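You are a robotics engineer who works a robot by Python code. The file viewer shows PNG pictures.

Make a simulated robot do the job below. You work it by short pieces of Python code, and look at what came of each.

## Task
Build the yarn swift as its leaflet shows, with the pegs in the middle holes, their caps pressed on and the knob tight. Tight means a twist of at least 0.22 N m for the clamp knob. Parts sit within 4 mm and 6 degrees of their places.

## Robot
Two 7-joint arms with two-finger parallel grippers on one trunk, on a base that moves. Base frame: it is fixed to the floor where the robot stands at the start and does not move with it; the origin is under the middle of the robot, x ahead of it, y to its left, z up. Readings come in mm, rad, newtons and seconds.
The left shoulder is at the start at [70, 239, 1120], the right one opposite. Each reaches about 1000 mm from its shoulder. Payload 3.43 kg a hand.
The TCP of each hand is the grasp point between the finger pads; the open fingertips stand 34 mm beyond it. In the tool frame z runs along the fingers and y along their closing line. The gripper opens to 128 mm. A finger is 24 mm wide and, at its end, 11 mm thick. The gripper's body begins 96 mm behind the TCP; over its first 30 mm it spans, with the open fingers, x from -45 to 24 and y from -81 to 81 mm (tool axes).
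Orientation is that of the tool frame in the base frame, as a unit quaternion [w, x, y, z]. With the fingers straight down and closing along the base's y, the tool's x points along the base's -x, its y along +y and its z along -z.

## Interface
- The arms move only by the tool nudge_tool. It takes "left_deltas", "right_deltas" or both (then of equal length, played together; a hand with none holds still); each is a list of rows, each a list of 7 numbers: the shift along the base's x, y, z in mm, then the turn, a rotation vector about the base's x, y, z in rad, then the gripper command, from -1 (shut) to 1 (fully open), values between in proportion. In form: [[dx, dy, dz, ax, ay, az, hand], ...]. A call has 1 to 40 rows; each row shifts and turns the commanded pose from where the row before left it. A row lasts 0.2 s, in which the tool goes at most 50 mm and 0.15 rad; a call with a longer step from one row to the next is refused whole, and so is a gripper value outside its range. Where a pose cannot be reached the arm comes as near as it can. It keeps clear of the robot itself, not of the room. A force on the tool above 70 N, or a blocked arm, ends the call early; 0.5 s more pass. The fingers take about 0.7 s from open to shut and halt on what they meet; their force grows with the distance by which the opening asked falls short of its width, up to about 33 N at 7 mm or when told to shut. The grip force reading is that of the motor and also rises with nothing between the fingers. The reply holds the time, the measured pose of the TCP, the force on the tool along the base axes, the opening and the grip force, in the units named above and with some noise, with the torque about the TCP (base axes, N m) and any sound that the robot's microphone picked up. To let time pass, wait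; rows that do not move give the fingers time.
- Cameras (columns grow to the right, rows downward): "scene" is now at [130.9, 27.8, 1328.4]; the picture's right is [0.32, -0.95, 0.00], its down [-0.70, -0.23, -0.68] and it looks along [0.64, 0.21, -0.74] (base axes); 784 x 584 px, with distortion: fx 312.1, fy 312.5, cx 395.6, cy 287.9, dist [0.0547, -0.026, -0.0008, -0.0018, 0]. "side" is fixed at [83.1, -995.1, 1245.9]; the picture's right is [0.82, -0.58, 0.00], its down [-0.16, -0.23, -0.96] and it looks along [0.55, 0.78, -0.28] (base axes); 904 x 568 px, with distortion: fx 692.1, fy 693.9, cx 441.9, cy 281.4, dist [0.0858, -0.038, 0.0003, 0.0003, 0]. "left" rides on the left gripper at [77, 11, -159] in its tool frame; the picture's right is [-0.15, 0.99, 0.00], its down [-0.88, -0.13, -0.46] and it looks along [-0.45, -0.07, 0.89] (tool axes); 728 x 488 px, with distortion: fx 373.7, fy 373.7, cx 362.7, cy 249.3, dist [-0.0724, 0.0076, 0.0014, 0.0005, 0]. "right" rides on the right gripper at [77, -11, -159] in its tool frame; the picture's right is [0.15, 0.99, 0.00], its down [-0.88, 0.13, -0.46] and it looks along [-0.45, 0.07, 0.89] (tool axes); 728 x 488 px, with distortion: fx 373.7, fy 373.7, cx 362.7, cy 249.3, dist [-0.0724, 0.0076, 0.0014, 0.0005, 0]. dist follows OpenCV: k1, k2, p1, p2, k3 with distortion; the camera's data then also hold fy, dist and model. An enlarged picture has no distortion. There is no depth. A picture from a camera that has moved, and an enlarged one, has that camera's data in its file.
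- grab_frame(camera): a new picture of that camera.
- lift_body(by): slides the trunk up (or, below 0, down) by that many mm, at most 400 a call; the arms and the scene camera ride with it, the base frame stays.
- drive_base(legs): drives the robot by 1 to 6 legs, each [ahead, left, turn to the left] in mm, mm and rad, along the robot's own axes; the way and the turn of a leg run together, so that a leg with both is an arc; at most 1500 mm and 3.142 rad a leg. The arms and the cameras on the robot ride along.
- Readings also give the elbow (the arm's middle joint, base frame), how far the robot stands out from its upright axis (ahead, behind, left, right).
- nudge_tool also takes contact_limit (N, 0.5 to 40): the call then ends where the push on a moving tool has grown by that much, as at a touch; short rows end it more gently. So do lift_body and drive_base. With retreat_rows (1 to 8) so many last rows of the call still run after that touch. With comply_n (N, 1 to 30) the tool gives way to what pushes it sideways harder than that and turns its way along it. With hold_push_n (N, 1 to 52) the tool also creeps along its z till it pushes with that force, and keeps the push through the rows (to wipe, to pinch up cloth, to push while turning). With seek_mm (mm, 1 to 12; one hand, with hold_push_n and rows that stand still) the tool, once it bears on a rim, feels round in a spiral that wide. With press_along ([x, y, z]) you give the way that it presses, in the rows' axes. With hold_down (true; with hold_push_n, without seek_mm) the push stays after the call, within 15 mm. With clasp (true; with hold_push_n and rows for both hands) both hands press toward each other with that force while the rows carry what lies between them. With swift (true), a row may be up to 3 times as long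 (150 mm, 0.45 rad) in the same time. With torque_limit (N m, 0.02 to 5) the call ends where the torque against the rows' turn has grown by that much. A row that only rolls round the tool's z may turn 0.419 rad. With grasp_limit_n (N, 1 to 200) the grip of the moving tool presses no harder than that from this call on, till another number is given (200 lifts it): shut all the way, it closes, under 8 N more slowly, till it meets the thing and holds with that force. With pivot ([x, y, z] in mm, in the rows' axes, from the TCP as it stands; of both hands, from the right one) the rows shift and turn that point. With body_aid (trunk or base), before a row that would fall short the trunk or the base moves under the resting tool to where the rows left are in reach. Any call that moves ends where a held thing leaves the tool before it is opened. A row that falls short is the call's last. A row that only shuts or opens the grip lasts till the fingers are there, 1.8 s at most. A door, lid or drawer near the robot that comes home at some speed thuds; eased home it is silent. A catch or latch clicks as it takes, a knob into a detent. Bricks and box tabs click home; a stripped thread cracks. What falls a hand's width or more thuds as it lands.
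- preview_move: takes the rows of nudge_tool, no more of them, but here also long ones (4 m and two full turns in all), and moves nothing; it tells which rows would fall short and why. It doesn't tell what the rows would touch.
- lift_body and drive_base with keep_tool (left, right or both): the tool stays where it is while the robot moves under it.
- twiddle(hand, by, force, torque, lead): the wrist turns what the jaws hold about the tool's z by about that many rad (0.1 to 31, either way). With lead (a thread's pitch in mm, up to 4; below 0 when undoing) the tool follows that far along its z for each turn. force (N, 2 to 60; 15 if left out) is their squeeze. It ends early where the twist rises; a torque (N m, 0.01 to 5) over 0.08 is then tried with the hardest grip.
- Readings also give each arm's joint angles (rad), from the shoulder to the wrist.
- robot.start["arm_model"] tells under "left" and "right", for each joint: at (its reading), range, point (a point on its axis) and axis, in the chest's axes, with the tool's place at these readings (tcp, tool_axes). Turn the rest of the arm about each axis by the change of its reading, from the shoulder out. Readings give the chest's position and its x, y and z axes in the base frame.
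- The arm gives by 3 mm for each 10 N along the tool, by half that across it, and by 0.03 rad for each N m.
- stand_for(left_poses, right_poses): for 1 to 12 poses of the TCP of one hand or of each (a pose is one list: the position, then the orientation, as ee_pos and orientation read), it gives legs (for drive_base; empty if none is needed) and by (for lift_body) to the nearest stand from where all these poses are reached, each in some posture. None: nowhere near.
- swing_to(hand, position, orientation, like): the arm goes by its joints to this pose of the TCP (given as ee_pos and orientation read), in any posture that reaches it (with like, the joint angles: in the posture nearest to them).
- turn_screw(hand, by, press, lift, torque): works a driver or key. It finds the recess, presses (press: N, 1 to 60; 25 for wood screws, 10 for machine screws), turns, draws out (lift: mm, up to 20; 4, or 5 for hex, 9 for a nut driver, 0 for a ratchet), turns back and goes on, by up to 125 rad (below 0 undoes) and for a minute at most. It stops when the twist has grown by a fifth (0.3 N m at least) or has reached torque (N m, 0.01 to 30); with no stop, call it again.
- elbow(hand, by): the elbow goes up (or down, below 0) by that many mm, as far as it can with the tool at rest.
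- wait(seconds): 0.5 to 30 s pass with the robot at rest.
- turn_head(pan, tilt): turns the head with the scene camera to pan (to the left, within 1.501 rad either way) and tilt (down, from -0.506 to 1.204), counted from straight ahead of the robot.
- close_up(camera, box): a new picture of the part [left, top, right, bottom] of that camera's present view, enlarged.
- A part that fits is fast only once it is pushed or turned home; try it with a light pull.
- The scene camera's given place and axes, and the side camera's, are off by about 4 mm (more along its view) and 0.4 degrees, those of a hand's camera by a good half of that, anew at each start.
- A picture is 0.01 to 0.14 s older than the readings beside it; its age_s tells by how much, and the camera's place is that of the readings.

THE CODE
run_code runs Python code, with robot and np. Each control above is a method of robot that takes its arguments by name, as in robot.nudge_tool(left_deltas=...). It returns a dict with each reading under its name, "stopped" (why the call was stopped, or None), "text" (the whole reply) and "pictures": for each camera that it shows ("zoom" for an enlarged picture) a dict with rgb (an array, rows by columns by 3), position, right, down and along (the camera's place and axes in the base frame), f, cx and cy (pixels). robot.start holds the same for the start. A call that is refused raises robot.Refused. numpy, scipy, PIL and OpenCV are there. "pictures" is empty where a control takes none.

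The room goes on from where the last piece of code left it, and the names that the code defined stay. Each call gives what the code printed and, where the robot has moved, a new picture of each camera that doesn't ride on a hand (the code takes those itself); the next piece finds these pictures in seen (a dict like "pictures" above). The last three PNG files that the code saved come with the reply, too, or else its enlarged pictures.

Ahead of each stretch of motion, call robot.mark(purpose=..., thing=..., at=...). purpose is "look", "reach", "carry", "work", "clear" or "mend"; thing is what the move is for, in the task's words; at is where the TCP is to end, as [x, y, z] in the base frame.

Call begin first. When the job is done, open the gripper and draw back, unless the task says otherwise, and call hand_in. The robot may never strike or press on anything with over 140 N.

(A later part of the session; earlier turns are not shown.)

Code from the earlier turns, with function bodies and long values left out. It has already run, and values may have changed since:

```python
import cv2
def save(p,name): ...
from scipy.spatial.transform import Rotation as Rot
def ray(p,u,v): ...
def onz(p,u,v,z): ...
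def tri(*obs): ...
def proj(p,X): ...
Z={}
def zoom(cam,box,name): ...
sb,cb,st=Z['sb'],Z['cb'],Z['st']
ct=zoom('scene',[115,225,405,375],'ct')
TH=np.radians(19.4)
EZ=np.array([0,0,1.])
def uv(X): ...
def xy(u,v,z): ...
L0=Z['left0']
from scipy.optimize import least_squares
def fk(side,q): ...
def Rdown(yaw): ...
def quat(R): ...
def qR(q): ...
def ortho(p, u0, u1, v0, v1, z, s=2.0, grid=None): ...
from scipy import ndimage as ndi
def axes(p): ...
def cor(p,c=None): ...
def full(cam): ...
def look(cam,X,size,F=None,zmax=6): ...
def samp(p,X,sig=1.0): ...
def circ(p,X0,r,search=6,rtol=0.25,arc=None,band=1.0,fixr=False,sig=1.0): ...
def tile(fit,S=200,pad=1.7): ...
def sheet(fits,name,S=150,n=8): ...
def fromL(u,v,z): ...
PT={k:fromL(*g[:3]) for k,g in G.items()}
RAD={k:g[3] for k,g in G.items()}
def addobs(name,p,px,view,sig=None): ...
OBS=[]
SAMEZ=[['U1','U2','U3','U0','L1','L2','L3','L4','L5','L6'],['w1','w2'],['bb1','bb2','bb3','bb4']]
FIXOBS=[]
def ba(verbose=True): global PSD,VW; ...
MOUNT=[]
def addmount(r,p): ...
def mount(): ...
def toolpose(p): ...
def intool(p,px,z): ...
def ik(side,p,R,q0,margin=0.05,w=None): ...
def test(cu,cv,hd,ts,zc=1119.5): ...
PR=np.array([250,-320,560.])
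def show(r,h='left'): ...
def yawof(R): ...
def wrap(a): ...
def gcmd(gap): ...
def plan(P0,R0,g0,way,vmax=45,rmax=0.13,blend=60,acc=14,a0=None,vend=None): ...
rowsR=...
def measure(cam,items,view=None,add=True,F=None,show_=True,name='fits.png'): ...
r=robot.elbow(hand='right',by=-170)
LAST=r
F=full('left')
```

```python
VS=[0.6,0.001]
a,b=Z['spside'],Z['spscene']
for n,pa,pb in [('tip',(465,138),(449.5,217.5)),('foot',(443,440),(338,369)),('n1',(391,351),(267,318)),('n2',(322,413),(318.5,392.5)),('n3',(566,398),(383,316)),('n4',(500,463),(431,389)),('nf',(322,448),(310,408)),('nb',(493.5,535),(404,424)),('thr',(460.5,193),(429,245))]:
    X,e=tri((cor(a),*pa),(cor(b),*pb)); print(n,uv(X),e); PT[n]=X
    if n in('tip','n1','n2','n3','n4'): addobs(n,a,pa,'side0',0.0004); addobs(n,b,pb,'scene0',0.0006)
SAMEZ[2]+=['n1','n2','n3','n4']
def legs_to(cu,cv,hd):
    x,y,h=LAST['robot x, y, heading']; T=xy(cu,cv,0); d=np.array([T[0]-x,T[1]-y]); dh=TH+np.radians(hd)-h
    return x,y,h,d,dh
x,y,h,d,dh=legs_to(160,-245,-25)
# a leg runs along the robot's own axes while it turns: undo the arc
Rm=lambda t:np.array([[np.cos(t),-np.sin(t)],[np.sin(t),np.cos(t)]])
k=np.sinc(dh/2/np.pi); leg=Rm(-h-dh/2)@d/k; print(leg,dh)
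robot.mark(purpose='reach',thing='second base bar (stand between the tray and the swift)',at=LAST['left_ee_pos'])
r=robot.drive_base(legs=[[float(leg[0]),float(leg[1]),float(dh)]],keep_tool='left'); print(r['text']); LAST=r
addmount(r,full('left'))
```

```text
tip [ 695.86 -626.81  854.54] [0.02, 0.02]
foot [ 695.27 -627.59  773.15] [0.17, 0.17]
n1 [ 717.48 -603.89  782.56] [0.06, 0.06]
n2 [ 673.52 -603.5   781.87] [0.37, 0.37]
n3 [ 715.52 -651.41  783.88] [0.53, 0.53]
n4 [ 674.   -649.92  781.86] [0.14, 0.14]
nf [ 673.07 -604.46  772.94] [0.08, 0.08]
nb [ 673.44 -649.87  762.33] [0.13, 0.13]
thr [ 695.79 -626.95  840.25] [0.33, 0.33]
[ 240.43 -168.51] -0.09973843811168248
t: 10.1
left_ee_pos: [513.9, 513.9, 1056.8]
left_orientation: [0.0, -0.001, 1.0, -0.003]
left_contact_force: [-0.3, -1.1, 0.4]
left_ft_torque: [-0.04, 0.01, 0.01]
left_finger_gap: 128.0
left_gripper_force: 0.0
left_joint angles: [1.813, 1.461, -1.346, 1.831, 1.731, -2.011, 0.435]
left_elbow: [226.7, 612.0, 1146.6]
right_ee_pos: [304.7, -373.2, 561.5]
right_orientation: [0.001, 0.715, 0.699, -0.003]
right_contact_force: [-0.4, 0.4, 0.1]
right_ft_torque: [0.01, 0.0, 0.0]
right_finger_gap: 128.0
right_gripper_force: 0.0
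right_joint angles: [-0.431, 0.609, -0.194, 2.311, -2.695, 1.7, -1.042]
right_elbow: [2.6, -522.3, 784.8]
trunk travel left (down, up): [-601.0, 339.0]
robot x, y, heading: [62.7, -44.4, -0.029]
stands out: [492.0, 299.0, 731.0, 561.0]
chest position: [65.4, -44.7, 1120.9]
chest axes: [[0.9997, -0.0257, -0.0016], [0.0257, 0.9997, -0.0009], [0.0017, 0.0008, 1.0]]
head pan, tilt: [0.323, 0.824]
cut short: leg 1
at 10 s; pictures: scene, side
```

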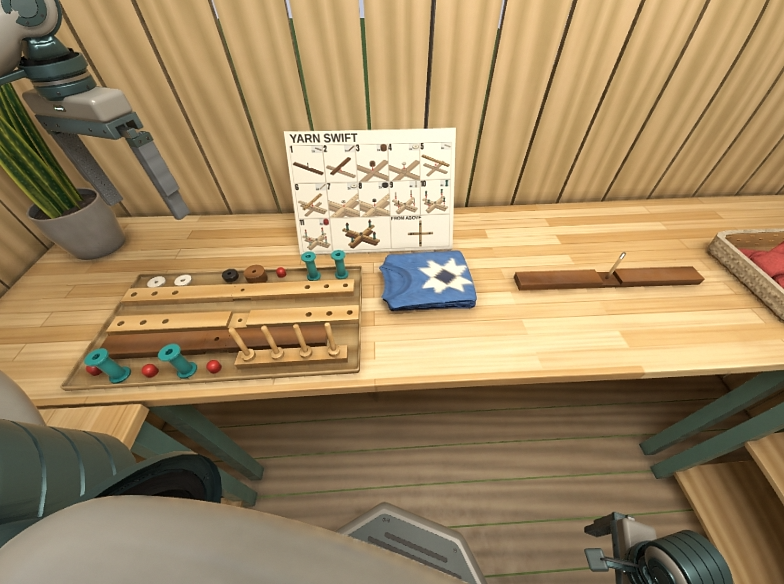

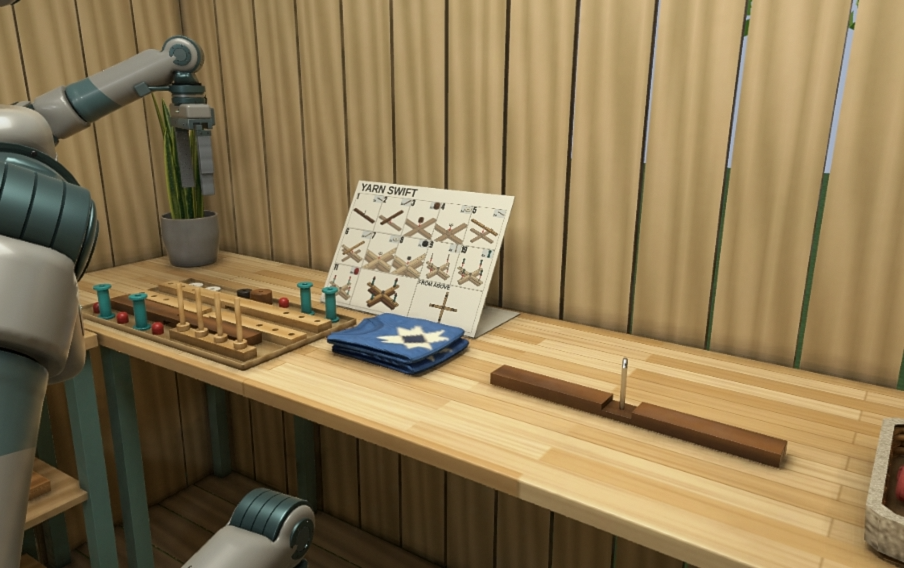

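```python
m=measure('scene',{k:(PT[k],RAD[k]) for k in ['U1','U3','U0','L1','L3','L0','L6','B0','w1','w2','kn']},view='scene1',show_=False)
st['cam']='side'; ct['cam']='scene'
for n,a,b in [('sA',(119,170),(107,371)),('sB',(222,199),(284,365)),('sC',(709,164),(616,132)),('sD',(784,179),(695,128)),('sp',(580,184),(471,172)),
 ('p1',(340,160),(443,308)),('p2',(394,175),(526,307)),('p3',(450,190),(607,305)),('p4',(509,205),(688,303)),('cD',(647,206),(539,168)),('cC',(279,279),(386,400)),('cB',(178,247),(227,405))]:
    PT[n]=tri((cor(st),*a),(cor(ct),*b))[0]; print(n,uv(PT[n]))
m=measure('scene',{k:(PT[k],19,dict(band=1.2)) for k in ['sA','sB','sC','sD']}|{'sp':(PT['sp'],24)}|{k:(PT[k],4.5,dict(rtol=0.2)) for k in ['p1','p2','p3','p4']},view='scene1',name='a.png')
m=measure('left',{k:(PT[k],19) for k in ['sC']}|{'sp':(PT['sp'],24)}|{k:(PT[k],4.5,dict(rtol=0.2)) for k in ['p1','p2','p3','p4']}|{k:(PT[k],RAD[k]) for k in ['U1','L1','L6','B0','w1']},view='left1',name='b.png')
```

```text
scene U1 [682.52 495.86 783.55] d [-0.3  -0.34] r 6.37 rms 0.12 inl 1.00
scene U3 [683.94 405.79 783.56] d [-0.37 -0.39] r 6.35 rms 0.12 inl 1.00
scene U0 [686.28 255.78 783.54] d [-0.4  -0.37] r 4.56 rms 0.09 inl 1.00
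scene L1 [599.71 480.67 783.56] d [-0.2  -0.28] r 6.39 rms 0.11 inl 1.00
scene L3 [601.09 390.72 783.55] d [-0.18 -0.32] r 6.42 rms 0.09 inl 1.00
scene L0 [603.34 240.77 774.27] d [-0.16 -0.21] r 4.59 rms 0.10 inl 1.00
scene L6 [606.88   0.76 783.56] d [-0.15 -0.24] r 6.38 rms 0.07 inl 1.00
scene B0 [547.37 265.58 787.5 ] d [-0.26 -0.34] r 4.55 rms 0.08 inl 1.00
scene w1 [734.15 477.94 770.33] d [-0.41 -0.48] r 18.88 rms 0.23 inl 0.89
scene w2 [737.87 416.81 770.34] d [-0.38 -0.55] r 18.93 rms 0.18 inl 1.00
scene kn [741.13 302.08 785.77] d [-0.41 -0.29] r 4.20 rms 0.10 inl 1.00
sA [487.09 431.17 834.56]
sB [490.82 309.92 833.82]
sC [740.75 100.95 835.5 ]
sD [744.61  30.34 835.71]
sp [735.39 238.52 796.63]
p1 [504.2  189.75 878.27]
p2 [504.59 134.04 877.66]
p3 [505.6   79.55 877.24]
p4 [506.45  24.68 877.25]
cD [749.53 180.16 786.92]
cC [491.22 253.34 787.79]
cB [488.34 369.05 788.61]
scene sA [487.34 432.05 834.56] d [0.25 0.88] r 16.97 rms 0.09 inl 0.97
scene sB [491.44 310.44 833.82] d [0.63 0.51] r 16.98 rms 0.07 inl 0.99
scene sC [740.33 100.65 835.5 ] d [-0.42 -0.31] r 16.92 rms 0.18 inl 0.88
scene sD [743.79  30.59 835.71] d [-0.82  0.25] r 16.92 rms 0.17 inl 0.93
scene sp [734.33 237.88 796.63] d [-1.07 -0.64] r 23.88 rms 0.18 inl 0.96
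scene p1 [503.58 189.6  878.27] d [-0.62 -0.16] r 3.80 rms 0.08 inl 0.97
scene p2 [504.95 134.88 877.66] d [0.37 0.83] r 3.86 rms 0.10 inl 0.64
scene p3 [506.14  80.08 877.24] d [0.54 0.53] r 3.86 rms 0.13 inl 0.65
scene p4 [507.05  24.96 877.25] d [0.6  0.28] r 3.83 rms 0.09 inl 0.71
left sC [740.42 100.86 835.5 ] d [-0.33 -0.09] r 17.97 rms 0.15 inl 0.46
left sp [736.12 238.47 796.63] d [ 0.73 -0.05] r 23.84 rms 0.07 inl 0.78
left p1 [504.23 189.86 878.27] d [0.04 0.11] r 3.86 rms 0.09 inl 0.86
left p2 [504.95 134.52 877.66] d [0.37 0.47] r 3.81 rms 0.06 inl 0.83
left p3 [505.64  79.09 877.24] d [ 0.05 -0.45] r 3.80 rms 0.06 inl 0.90
left p4 [506.44  23.91 877.25] d [-0.01 -0.78] r 3.78 rms 0.08 inl 0.85
left U1 [683.54 495.53 783.55] d [ 0.71 -0.67] r 6.40 rms 0.04 inl 1.00
left L1 [600.51 480.35 783.56] d [ 0.6 -0.6] r 6.39 rms 0.03 inl 1.00
left L6 [607.03  -0.21 783.56] d [-0.   -1.21] r 6.41 rms 0.04 inl 1.00
left B0 [547.86 265.22 787.5 ] d [ 0.23 -0.71] r 4.76 rms 0.07 inl 1.00
left w1 [735.27 477.67 770.33] d [ 0.71 -0.75] r 18.87 rms 0.07 inl 1.00
at 10 s; pictures: a.png, b.png
```

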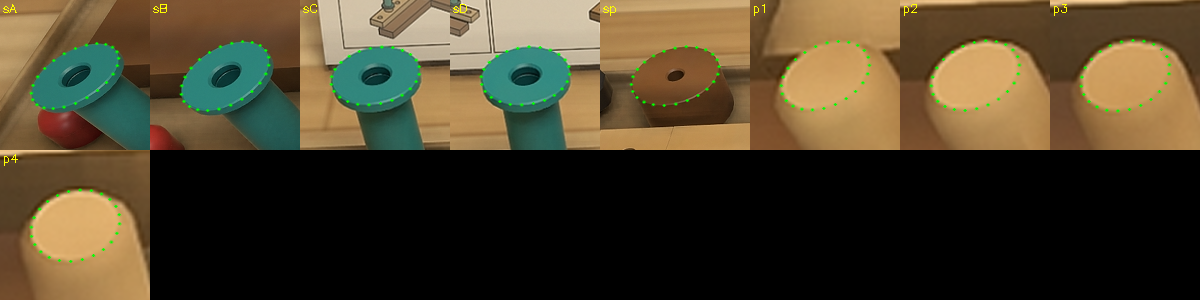

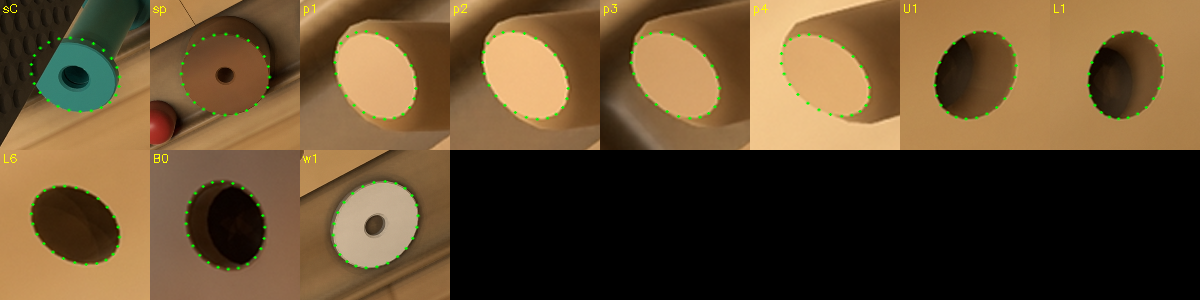

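```python
def mount():
    P=np.mean([m[0] for m in MOUNT],0); P=np.clip(P,np.array([77,11,-159])-0.5,np.array([77,11,-159])+0.5)
    return P, Rot.from_matrix([m[1] for m in MOUNT]).mean().as_matrix()
print([m[0] for m in MOUNT],mount())
def intool(p,px,val,ax=2):
    t,R=toolpose(p); o,d=ray(cor(p),*px); o=R.T@(o-t); d=R.T@d; return o+d*(val-o[ax])/d[ax]
for n,px in [('fl',(380,115)),('fl',(442,318)),('fr',(201,123)),('fr',(201,342))]: print(n,intool(Z[n],px,34))
for n,pts in [('fr',[(201,123),(235,117),(275,110),(310,118),(345,145),(395,190),(470,245),(500,252),(565,250),(620,288),(680,326),(727,372),(530,485)]),('fl',[(380,115),(345,116),(305,123),(260,160),(215,215),(160,268),(115,310),(48,328),(0,372),(78,485)])]:
    for px in pts: print(n,px,intool(Z[n],px,12.5,0))
```

```text
[array([  77.29,   12.83, -160.17]), array([  76.5 ,   10.23, -160.07]), array([  77.4 ,   10.84, -159.47]), array([  76.08,   11.98, -161.97])] (array([  76.82,   11.47, -159.5 ]), array([[-0.15, -0.88, -0.45],
       [ 0.99, -0.13, -0.07],
       [ 0.  , -0.45,  0.89]]))
fl [ 13.07 -64.22  34.  ]
fl [-10.57 -64.46  34.  ]
fr [13.1  65.48 34.  ]
fr [-10.62  65.37  34.  ]
fr (201, 123) [12.5  65.99 35.83]
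fr (235, 117) [12.5  69.48 36.18]
fr (275, 110) [12.5  73.59 36.57]
fr (310, 118) [12.5  75.72 32.52]
fr (345, 145) [12.5  75.89 23.18]
fr (395, 190) [12.5  75.52  9.56]
fr (470, 245) [12.5  76.08 -5.24]
fr (500, 252) [12.5  77.53 -7.54]
fr (565, 250) [12.5  82.02 -8.95]
fr (620, 288) [ 12.5   82.26 -17.62]
fr (680, 326) [ 12.5   82.77 -25.57]
fr (727, 372) [ 12.5   81.89 -33.73]
fr (530, 485) [ 12.5   63.59 -45.67]
fl (380, 115) [ 12.5  -64.91  35.73]
fl (345, 116) [ 12.5  -69.08  37.05]
fl (305, 123) [ 12.5  -73.28  36.64]
fl (260, 160) [ 12.5  -74.74  27.02]
fl (215, 215) [ 12.5  -74.25  13.28]
fl (160, 268) [ 12.5  -75.06   1.94]
fl (115, 310) [ 12.5  -75.78  -6.16]
fl (48, 328) [ 12.5  -80.89  -8.04]
fl (0, 372) [ 12.5  -81.46 -15.69]
fl (78, 485) [ 12.5  -65.45 -36.93]
at 10 s; pictures: none, as the robot has not moved
```

```python
ba()
ST={'g':128.}
def here():
    F=full('left'); t,R=toolpose(F); R2=qR(LAST['left_orientation'])
    return (t+np.array(LAST['left_ee_pos']))/2, Rot.from_matrix([R,R,R2]).mean().as_matrix()
def run(rows,**kw):
    global LAST
    r=robot.nudge_tool(left_deltas=rows,**kw); LAST=r; ST['g']=(rows[-1][6]+1)*64
    F=full('left'); addmount(r,F); t,R=here(); tl=R[:,2]
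    print('t %.1f'%r['t'],'stop:',r['stopped'],'| uvz',uv(t),'a %.2f'%yawof(R),'lean(u,v) deg',np.degrees(uv(tl)[:2]),'gap',r['left_finger_gap'],'grip',r['left_gripper_force'],'F',uv(r['left_contact_force']),'T',uv(r['left_ft_torque']),'q',r['left_joint angles'])
    known=('t:','left_ee','left_or','left_con','left_ft','left_fin','left_gri','left_joint a','left_elb','right_','right joints','trunk tr','robot x','stands','chest','head','left joints allow','at ')
    for l in r['text'].split('\n'):
        if not l.startswith(known): print('   >>',l)
    return r
def W(u,v,z,a,g,bl=None): return (xy(u,v,z),a,g) if bl is None else (xy(u,v,z),a,g,bl)
def go(way,check=True,plan_kw={},**kw):
    t,R=here(); rows=plan(t,R,ST['g'],way,**plan_kw)
    if check:
        tx=robot.preview_move(left_deltas=rows[:40])['text']
        if not tx.startswith('every row is in reach'): print('NOT MOVED:',tx); return None
    assert len(rows)<=40,len(rows)
    return run(rows,**kw)
robot.mark(purpose='reach',thing='second base bar',at=xy(546.5,336,805).tolist())
r=go([W(560,336,950,60,70),W(546.5,336,880,90.85,48)])
F=full('left'); save(F,'h.png')
```

```text
left [ 0.38 -0.41  3.08] [ 0.15  0.14 -0.02] +- [2.06 1.81 2.4 ] [0.16 0.11 0.12]
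right [-0.09 -0.    0.03] [0.   0.03 0.23] +- [1.71 1.79 2.48] [0.17 0.15 0.12]
scene [ 0.69  1.37 -5.56] [ 0.07 -0.1   0.19] +- [1.69 1.93 2.49] [0.12 0.1  0.1 ]
side [ 0.69 -3.65  0.7 ] [ 0.19 -0.15 -0.1 ] +- [3.03 3.04 4.51] [0.14 0.12 0.11]
rms 0.39532081003236713 worst [('scene0', 'n3', [-2.9, 2.0]), ('side0', 'n3', [1.6, 1.5]), ('scene0', 'n2', [0.8, -1.2])]
t 14.9 stop: None | uvz [545.01 335.5  882.58] a 90.78 lean(u,v) deg [-0.41  0.24] gap 47.7 grip 0.1 F [0.05 1.04 0.1 ] T [-0.01 -0.02  0.  ] q [1.567, 1.791, -1.569, 2.232, 1.571, -1.576, 2.389]
at 15 s; pictures: scene, side, h.png
```

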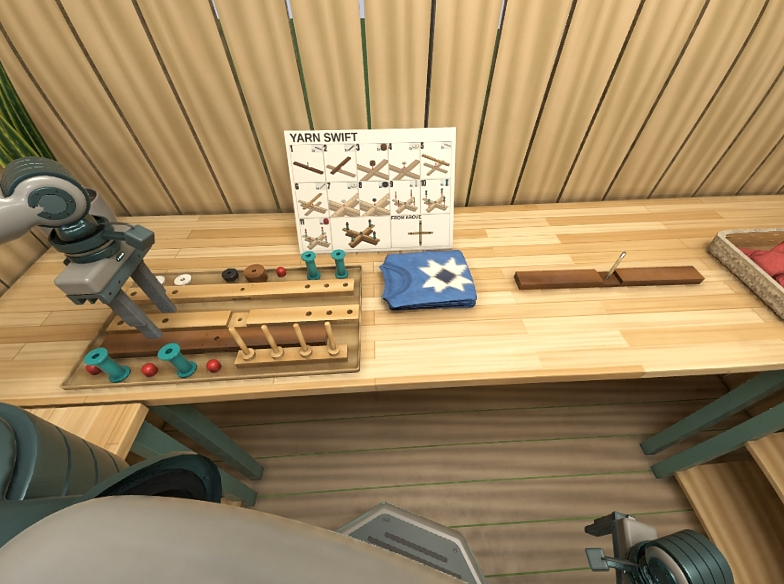

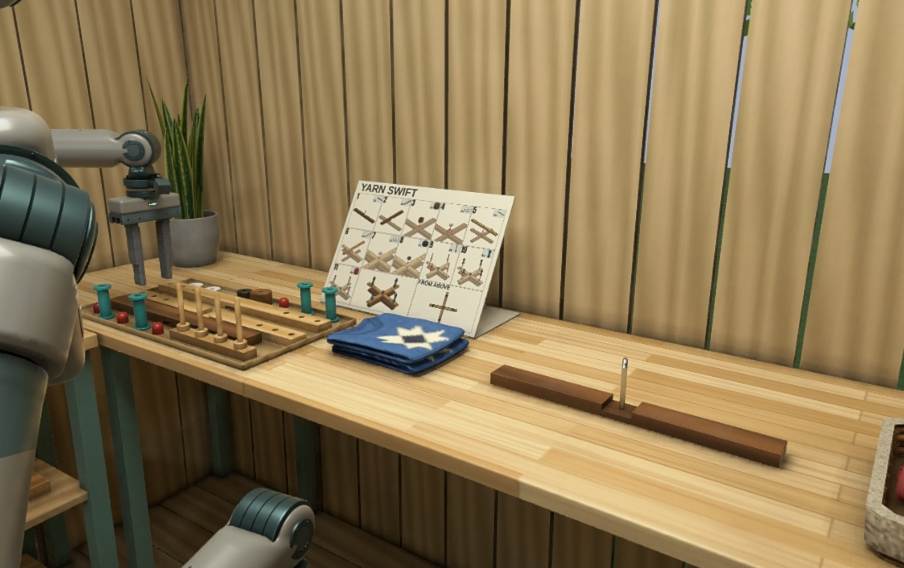

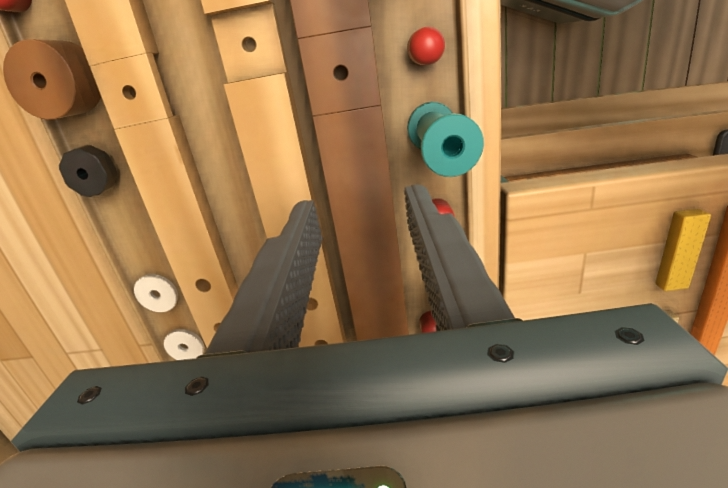

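```python
OBS=[o for o in OBS if o['n']!='n3']
RAD.update(U1=6.4,U2=6.4,U3=6.4,L1=6.4,L2=6.4,L3=6.4,L4=6.4,L5=6.4,L6=6.4,U0=4.6,L0=4.6,B0=4.6,w1=19,w2=19,kn=4.3,sp=24,sA=17,sB=17,sC=17,sD=17)
m=measure('left',{k:(PT[k],RAD[k],dict(search=4)) for k in ['U0','U3','L0','B0','kn','w2','sB','sp','L3']},view='left2',F=F,name='a.png')
ba()
for n in ['U0','L0','B0','kn','w2','sB','sp','tip']: print(n,uv(PT[n]),PSD[n])
zoom('left',[265,175,385,265],'fl2'); zoom('left',[360,160,480,250],'fr2')
```

```text
left U0 [686.7  254.31 783.28] d [ 0.24 -1.77] r 4.60 rms 0.05 inl 1.00
left U3 [684.69 404.59 783.3 ] d [ 0.56 -1.54] r 6.42 rms 0.03 inl 1.00
left L0 [603.52 239.21 774.08] d [ 0.24 -1.72] r 4.62 rms 0.05 inl 0.99
left B0 [547.89 264.32 787.28] d [ 0.48 -1.53] r 4.64 rms 0.08 inl 0.68
left kn [741.69 300.48 785.48] d [ 0.35 -1.83] r 4.28 rms 0.08 inl 1.00
left w2 [738.77 415.65 769.95] d [ 0.66 -1.65] r 18.93 rms 0.06 inl 1.00
left sB [490.58 308.29 834.23] d [-0.46 -1.96] r 17.01 rms 0.05 inl 0.74
left sp [735.4  237.2  795.96] d [ 0.54 -1.15] r 23.80 rms 0.07 inl 0.90
left L3 [598.45 390.86 783.3 ] d [-2.64 -0.14] r 6.72 rms 0.14 inl 0.46
left [0.19 0.66 3.93] [ 0.22  0.12 -0.01] +- [0.65 1.13 1.92] [0.09 0.09 0.11]
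right [-0.2  0.3  0.5] [-0.    0.01  0.26] +- [1.47 1.65 2.31] [0.15 0.14 0.12]
scene [ 1.08  1.15 -4.82] [ 0.06 -0.09  0.21] +- [1.3  1.8  2.04] [0.1  0.09 0.1 ]
side [ 0.7  -3.19  1.75] [ 0.2  -0.13 -0.09] +- [2.85 2.93 4.06] [0.13 0.11 0.11]
rms 0.2033923219109353 worst [('side0', 'n1', [0.4, 0.9]), ('scene0', 'n2', [0.4, -0.9]), ('scene0', 'n1', [-0.7, 0.3])]
U0 [686.96 255.35 783.16] [0.62 0.55 2.27]
L0 [603.84 240.22 773.97] [0.55 0.5  2.25]
B0 [547.99 265.17 787.17] [0.54 0.49 2.25]
kn [741.85 301.51 785.33] [0.71 0.61 2.32]
w2 [738.69 416.43 769.9 ] [0.76 0.76 2.35]
sB [491.7  309.56 834.11] [24.2  67.32 69.9 ]
sp [736.44 238.19 794.83] [0.78 0.61 2.33]
tip [ 695.45 -627.31  854.11] [2.21 2.24 2.37]
at 15 s; pictures: a.png, fl2.png, fr2.png
```

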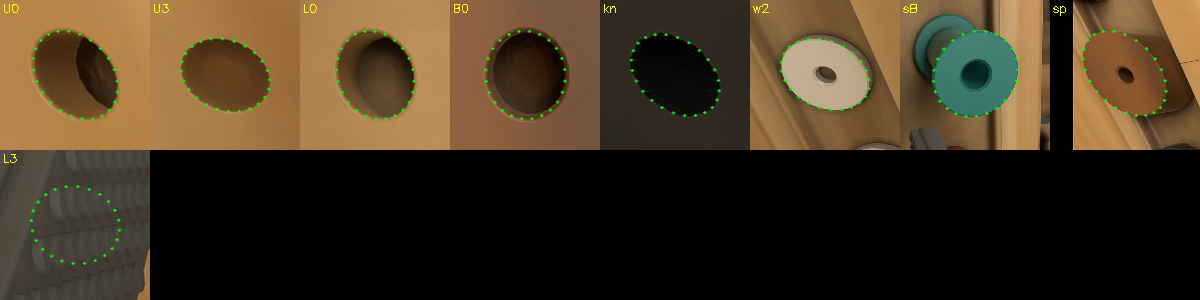

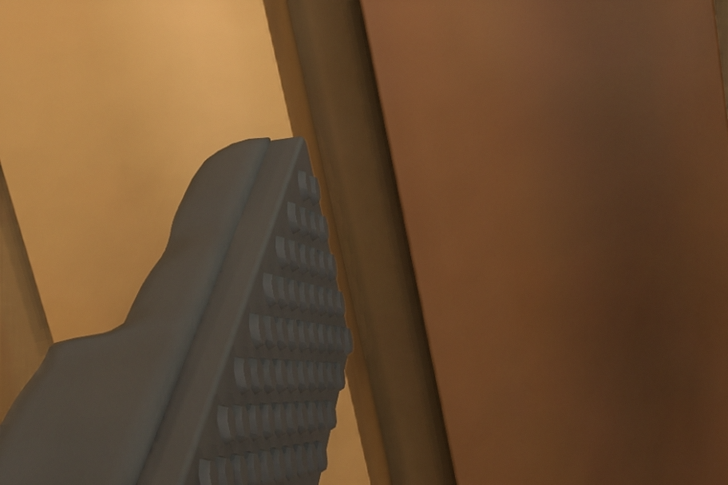

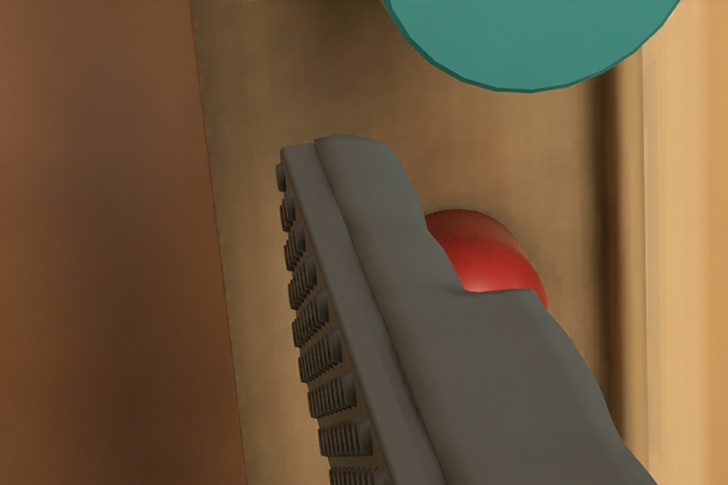

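```python
for n in ['fl2','fr2']: Z[n]['cam']='left'
FC=[('fl',(380,115),1,-1,128),('fl',(442,318),-1,-1,128),('fr',(201,123),1,1,128),('fr',(201,342),-1,1,128),('fl2',(304,137.5),1,-1,47.7),('fr2',(281,147),1,1,47.7)]
for n,px,*_ in FC: print(n,intool(Z[n],px,34))
def setfix(delta=0.9,w=11.9):
    FIXOBS.clear(); mp,mA=mount()
    for n,px,sx,sy,g in FC:
        p=Z[n]; o,d=ray(p,*px); dc=axes(p).T@d
        FIXOBS.append(('left',mA.T@(np.array([sx*w,sy*(g/2+delta),34])-mp),dc[:2]/dc[2],0.0012))
setfix(); ba()
for n,px,*_ in FC: print(n,intool(Z[n],px,34))
def edge(p,A,B,search=3,n=25,sig=1.0):
    """straight horizontal edge near A-B; gives the refined ends, rms"""
    A=np.array(A,float);B=np.array(B,float); d=(B-A)/np.linalg.norm(B-A); nn=np.cross(EZ,d)
    s=np.linspace(0,1,n); t=np.arange(-search,search+.01,0.05)
    im,ok=samp(p,(A+s[:,None]*(B-A))[:,None,:]+t[None,:,None]*nn,sig)
    gm=ndi.gaussian_filter1d(np.linalg.norm(np.gradient(im,axis=1),axis=-1),2,axis=1); k=gm.argmax(1); g=ok.all(1)&(k>1)&(k<len(t)-2)
    f=lambda y:y[0]+(y[1]-y[0])*s[g]-t[k][g]
    md=np.median(t[k][g]); y=least_squares(f,[md,md],loss='cauchy',f_scale=0.1).x; e=f(y)
    return A+y[0]*nn,B+y[1]*nn,float(np.median(np.abs(e))),int((np.abs(e)<0.25).sum())
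p=look('left',xy(560,310,786),110); Z['gap']=p
save(ortho(cor(p),500,630,250,370,787,6,10),'o.png')
t,R=toolpose(p); print('tool',uv(t))
for nm,u,z,v0,v1,s in [('brown front',525,787,275,345,3),('brown back',570,787,275,345,2),('arm front',583,783.2,270,335,1.5),('arm back',622.5,783.2,270,335,2)]:
    a,b,e,k=edge(p,xy(u,v0,z),xy(u,v1,z),s); print(nm,uv(a),uv(b),e,k)
```

```text
fl [ 12.07 -64.34  34.  ]
fl [-11.46 -64.55  34.  ]
fr [12.12 64.88 34.  ]
fr [-11.49  64.76  34.  ]
fl2 [ 12.03 -24.36  34.  ]
fr2 [12.2  24.89 34.  ]
left [-0.01  0.99  3.2 ] [ 0.21  0.13 -0.  ] +- [0.32 0.3  0.36] [0.08 0.08 0.07]
right [-0.21  0.54  0.02] [-0.01  0.01  0.26] +- [1.45 1.53 1.82] [0.15 0.13 0.1 ]
scene [ 1.11  0.71 -5.31] [ 0.07 -0.09  0.22] +- [1.23 1.36 1.29] [0.1  0.08 0.08]
side [ 0.58 -3.66  1.75] [ 0.22 -0.13 -0.09] +- [2.54 2.73 3.98] [0.13 0.1  0.1 ]
rms 0.20484698811847427 worst [('side0', 'n1', [0.4, 0.9]), ('scene0', 'n2', [0.4, -0.9]), ('scene0', 'n1', [-0.7, 0.3])]
fl [ 11.84 -64.82  34.  ]
fl [-11.79 -65.04  34.  ]
fr [11.88 64.94 34.  ]
fr [-11.84  64.82  34.  ]
fl2 [ 11.79 -24.68  34.  ]
fr2 [11.96 24.78 34.  ]
tool [545.13 336.07 883.15]
brown front [525.45 275.   787.  ] [525.15 345.   787.  ] 0.07604207397128535 19
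brown back [570.58 275.   787.  ] [569.67 345.   787.  ] 0.014633155289473065 25
arm front [583.85 270.   783.2 ] [582.99 335.   783.2 ] 0.02049930857999016 25
arm back [623.83 270.   783.2 ] [622.96 335.   783.2 ] 0.014071086533881116 25
at 15 s; pictures: o.png
```

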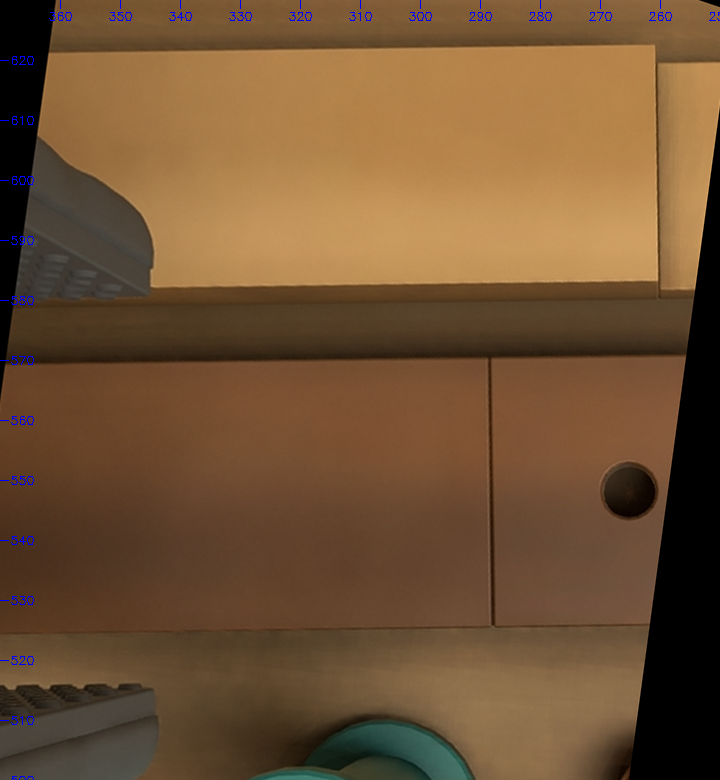

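```python
r=go([W(547.0,336,826,90.75,48)],plan_kw=dict(acc=9))
p=look('left',xy(560,310,786),100); t,R=toolpose(p); print('tool',uv(t),'tips',uv(t+34*R[:,2]),np.degrees(uv(R[:,2])[:2]),yawof(R))
for nm,u,z,v0,v1,s in [('brown back',570,787,275,318,2),('arm front',583.3,783.2,270,318,1.5),('arm back',623.3,783.2,270,318,2)]:
    a,b,e,k=edge(p,xy(u,v0,z),xy(u,v1,z),s); print(nm,uv(a),uv(b),e,k)
save(p,'h.png')
m=measure('left',{k:(PT[k],RAD[k],dict(mininl=0.6)) for k in ['U0','L0','B0','kn','w2']},view='left3',name='a.png')
```

```text
t 16.4 stop: None | uvz [545.96 336.6  824.92] a 90.74 lean(u,v) deg [-0.05 -0.23] gap 47.7 grip 0.0 F [ 0.33 -0.86  0.2 ] T [-0.01 -0.02 -0.01] q [1.532, 1.782, -1.721, 2.213, 1.466, -1.41, 2.384]
tool [546.17 336.46 825.23] tips [546.14 336.3  791.23] [-0.06 -0.27] 90.79316285755215
brown back [569.51 275.   787.  ] [568.91 318.   787.  ] 0.013236695422725653 25
arm front [582.75 270.   783.2 ] [582.08 318.   783.2 ] 0.018888022282061545 25
arm back [622.51 270.   783.2 ] [621.8 318.  783.2] 0.012135925365388323 25
left U0 [685.42 254.85 783.97] d [-1.58 -0.41] r 4.56 rms 0.05 inl 1.00
left L0 [602.85 239.71 774.77] d [-1.03 -0.43] r 4.59 rms 0.05 inl 1.00
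left B0 [547.56 264.62 787.97] d [-0.47 -0.47] r 4.60 rms 0.07 inl 0.71
left kn [739.89 300.72 786.14] d [-2.   -0.68] r 4.25 rms 0.08 inl 1.00
left w2 [736.84 415.02 770.7 ] d [-1.91 -1.31] r 18.82 rms 0.07 inl 1.00
at 16 s; pictures: scene, side, h.png, a.png
```

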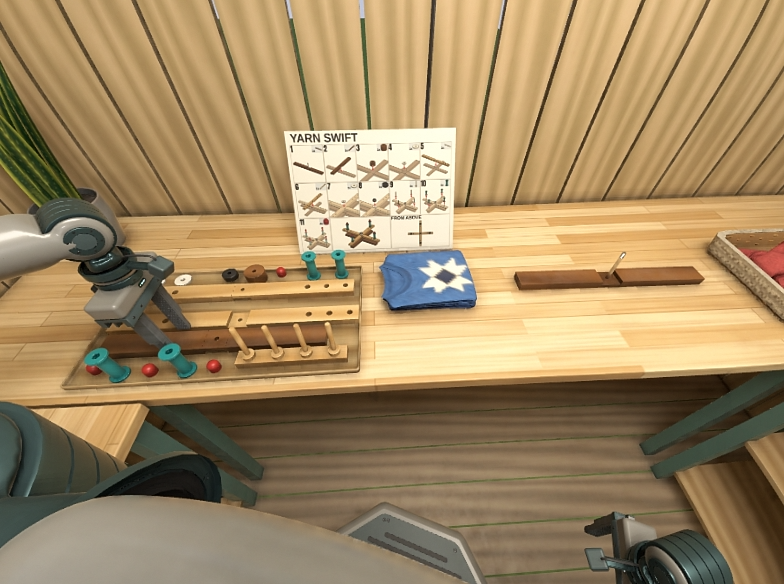

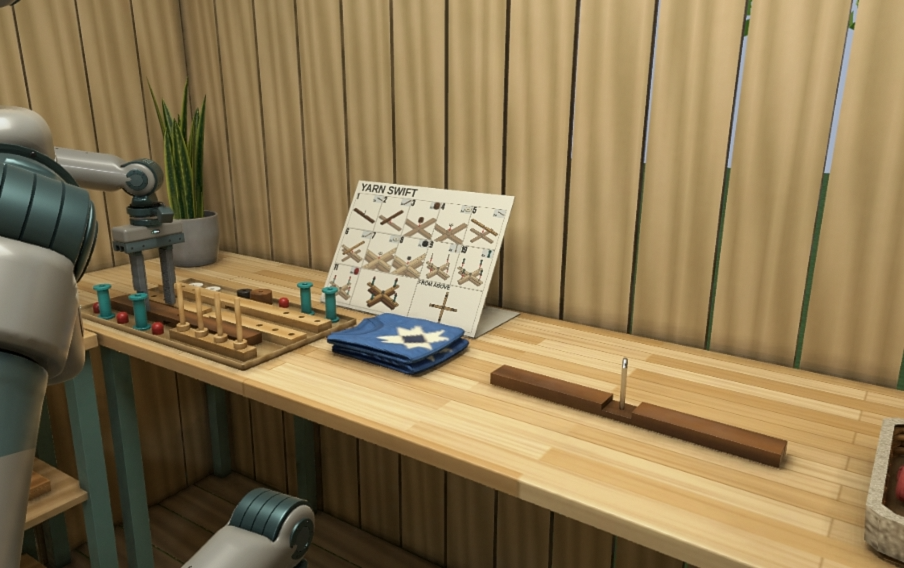

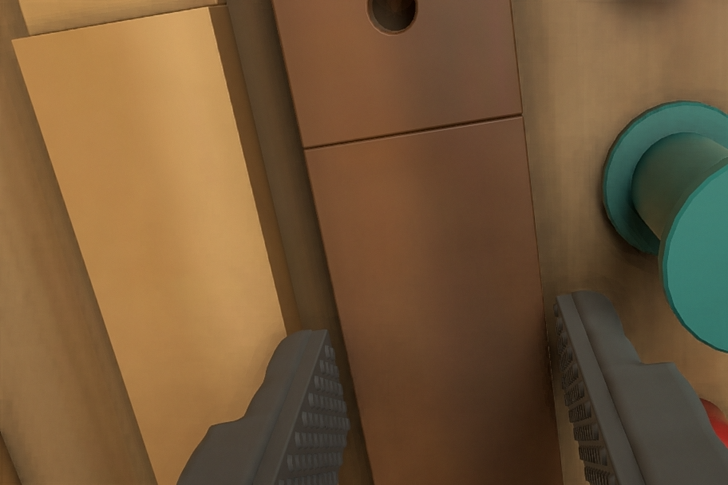

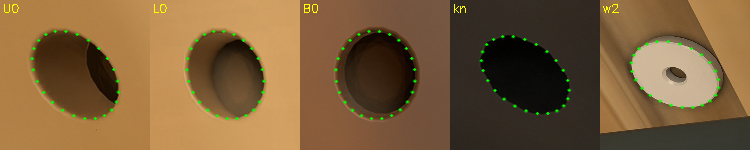

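```python
def step(du,dv,dz,g=None,n=1,da=0,rot=(0,0)):
    g=ST['g'] if g is None else g
    return [list(map(float,np.r_[xy(du,dv,dz)/n,np.radians(xy(rot[0],rot[1],da))/n,gcmd(g)])) for i in range(n)]
r=run(step(-0.1,0,-19,n=4),contact_limit=4)
if r['stopped'] is None and abs(r['left_contact_force'][2])<3:
    r=run(step(0,0,0,g=0))
save(look('left',xy(555,310,786),130),'h.png')
```

```text
t 17.7 stop: None | uvz [547.55 337.37 805.93] a 90.70 lean(u,v) deg [ 0.   -0.23] gap 47.7 grip 0.1 F [-0.91  0.43 -0.6 ] T [-0.01 -0.03 -0.01] q [1.501, 1.772, -1.756, 2.203, 1.433, -1.353, 2.391]
t 18.6 stop: None | uvz [546.69 337.44 805.42] a 90.77 lean(u,v) deg [ 0.06 -0.24] gap 44.4 grip 33.0 F [0.53 1.51 0.9 ] T [ 0.06 -0.03  0.  ] q [1.499, 1.772, -1.756, 2.204, 1.431, -1.351, 2.393]
   >> left_mean force: [0.09, 0.85, 0.53]
at 19 s; pictures: scene, side, h.png
```

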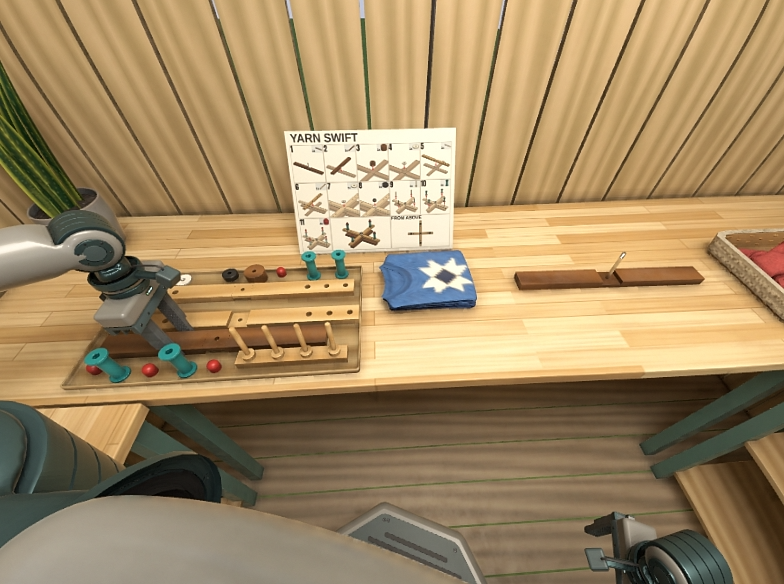

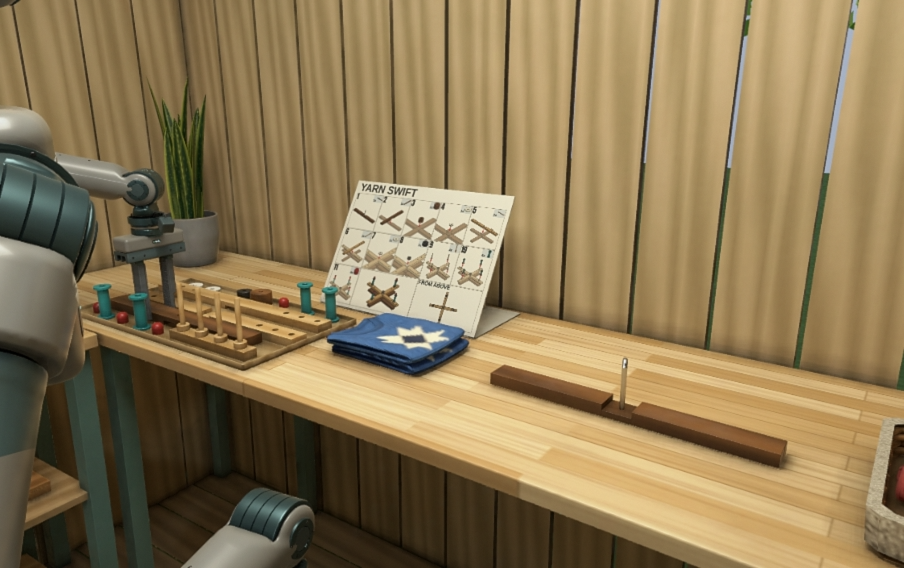

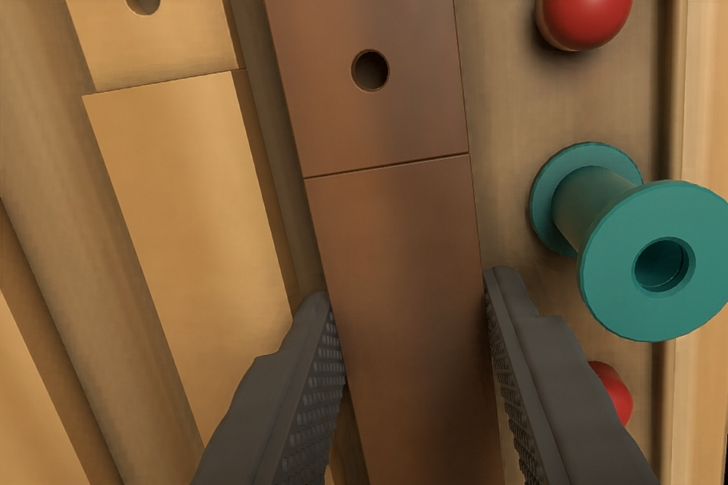

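```python
def held(Xt,rr,**o):
    """fit a circle on the held part; Xt: guess in tool axes"""
    F=full('left'); t,R=toolpose(F); X=t+R@np.array(Xt,float)
    p=look('left',X,o.pop('size',max(30,3*rr+12)),F); o.setdefault('search',3); o.setdefault('rtol',0.08)
    f=circ(p,X,rr,**o); f['T']=R.T@(f['C']-t); f['t']=t; f['R']=R
    print('held: tool axes',f['T'],'world',uv(f['C']),'r %.2f rms %.2f inl %.2f'%(f['r'],f['rms'],f['inl'])); return f
f=held([72,0,18],4.6)
robot.mark(purpose='carry',thing='second base bar',at=xy(768,-627,800).tolist())
r=go([W(548,337.4,880,90.75,0),W(556,330,950,90.75,0)],plan_kw=dict(acc=8,vmax=35,blend=20))
f=held([72,0,18],4.6); save(f['p'],'h.png')
```

```text
held: tool axes [72.09 -0.34 18.  ] world [547.3  265.   787.49] r 4.59 rms 0.09 inl 0.75
t 20.9 stop: None | uvz [555.83 328.79 950.04] a 90.60 lean(u,v) deg [0.16 0.26] gap 44.4 grip 32.6 F [-0.3  -0.85 -2.6 ] T [ 0.15  0.   -0.01] q [1.627, 1.744, -1.405, 2.197, 1.689, -1.754, 2.409]
held: tool axes [72.22  0.13 18.  ] world [556.32 256.49 932.26] r 4.24 rms 0.09 inl 0.69
at 21 s; pictures: scene, side, h.png
```

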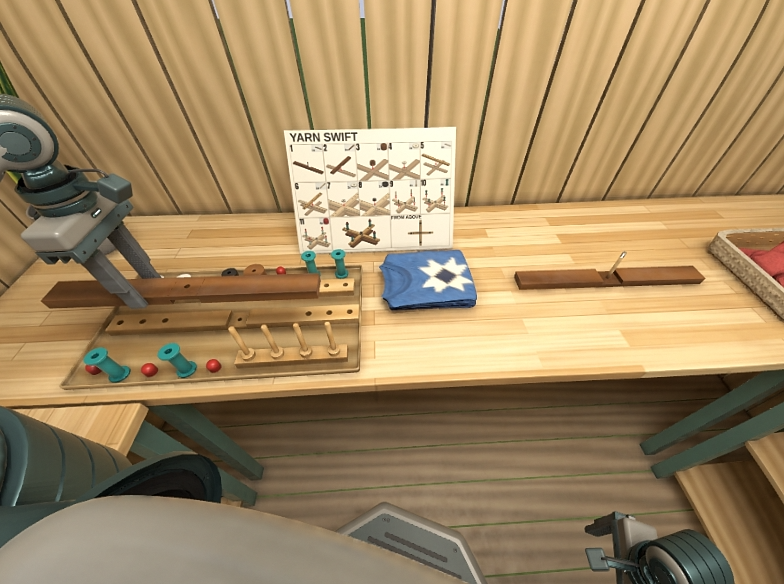

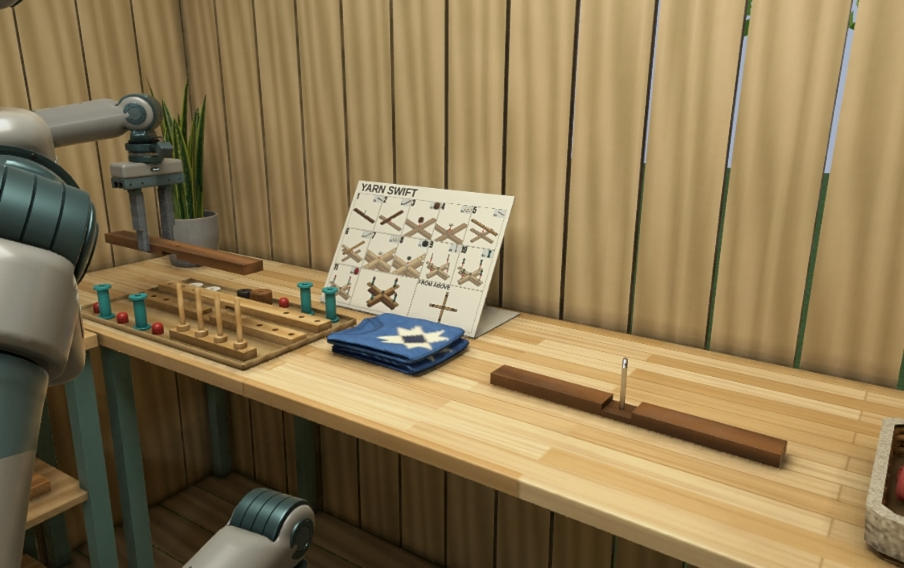

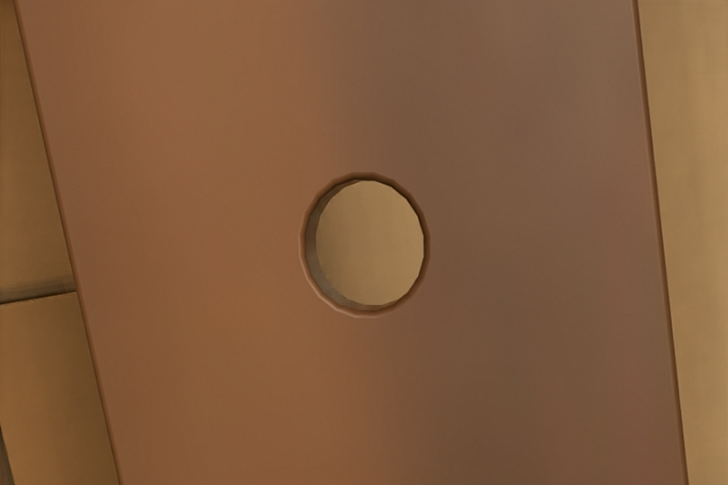

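```python
def edge3(p,A,B,nn,search=3,n=25,sig=1.0):
    """like edge, but searched along the direction nn"""
    A=np.array(A,float);B=np.array(B,float); nn=np.array(nn,float)
    s=np.linspace(0,1,n); t=np.arange(-search,search+.01,0.05)
    im,ok=samp(p,(A+s[:,None]*(B-A))[:,None,:]+t[None,:,None]*nn,sig)
    gm=ndi.gaussian_filter1d(np.linalg.norm(np.gradient(im,axis=1),axis=-1),2,axis=1); k=gm.argmax(1); g=ok.all(1)&(k>1)&(k<len(t)-2)
    f=lambda y:y[0]+(y[1]-y[0])*s[g]-t[k][g]
    md=np.median(t[k][g]); y=least_squares(f,[md,md],loss='cauchy',f_scale=0.15).x; e=f(y)
    return y,float(np.median(np.abs(e))),int((np.abs(e)<0.4).sum())
t,R=here()
def draw(p,segs,name):
    im=p['rgb'].copy(); c=cor(p)
    for S in segs:
        q=proj(c,np.array(S))
        for a,b in zip(q[:-1],q[1:]): cv2.line(im,tuple((a*16).astype(int).tolist()),tuple((b*16).astype(int).tolist()),(0,255,0),1,cv2.LINE_AA,4)
    save(im,name)
T=lambda x,y,z:t+R@np.array([x,y,z])
p=look('side',T(72,0,25),260); draw(p,[[T(-148,22.5,18),T(292,22.5,18),T(292,-22.5,18),T(-148,-22.5,18),T(-148,22.5,18)],[T(292,22.5,38),T(292,-22.5,38)]],'a.png')
def drive(cu,cv,hd,**kw):
    global LAST
    x,y,h,d,dh=legs_to(cu,cv,hd); k=np.sinc(dh/2/np.pi); leg=Rm(-h-dh/2)@d/k
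    r=robot.drive_base(legs=[[float(leg[0]),float(leg[1]),float(dh)]],**kw); LAST=r; print(r['text']); x,y,h=r['robot x, y, heading']; print('stand',uv([x,y,0]),np.degrees(h-TH)); return r
r=drive(160,-245,-25)
f=held([72,0,18],4.3)
```

```text
t: 23.0
left_ee_pos: [623.0, 335.6, 950.1]
left_orientation: [-0.002, 0.799, -0.602, -0.001]
left_contact_force: [-0.9, -0.6, -2.2]
left_ft_torque: [0.16, 0.09, -0.04]
left_finger_gap: 44.4
left_gripper_force: 33.2
left_joint angles: [1.627, 1.744, -1.405, 2.197, 1.689, -1.756, 2.41]
left_elbow: [323.6, 485.5, 1121.0]
right_ee_pos: [450.3, -521.9, 562.6]
right_orientation: [0.0, 0.739, 0.673, -0.002]
right_contact_force: [0.8, -0.1, 0.6]
right_ft_torque: [-0.01, 0.04, 0.0]
right_finger_gap: 128.0
right_gripper_force: 0.0
right_joint angles: [-0.429, 0.613, -0.194, 2.318, -2.691, 1.707, -1.038]
right_elbow: [138.0, -649.3, 783.9]
trunk travel left (down, up): [-599.0, 341.0]
robot x, y, heading: [230.1, -178.4, -0.094]
stands out: [409.0, 299.0, 739.0, 562.0]
chest position: [234.1, -178.5, 1118.4]
chest axes: [[0.9955, -0.0951, -0.0017], [0.0951, 0.9955, -0.0008], [0.0018, 0.0007, 1.0]]
head pan, tilt: [0.323, 0.824]
stand [ 157.78 -244.7     0.  ] -24.78580327422974
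held: tool axes [72.24  0.21 18.  ] world [694.36  38.2  931.22] r 4.20 rms 0.07 inl 0.68
at 23 s; pictures: scene, side, a.png
```

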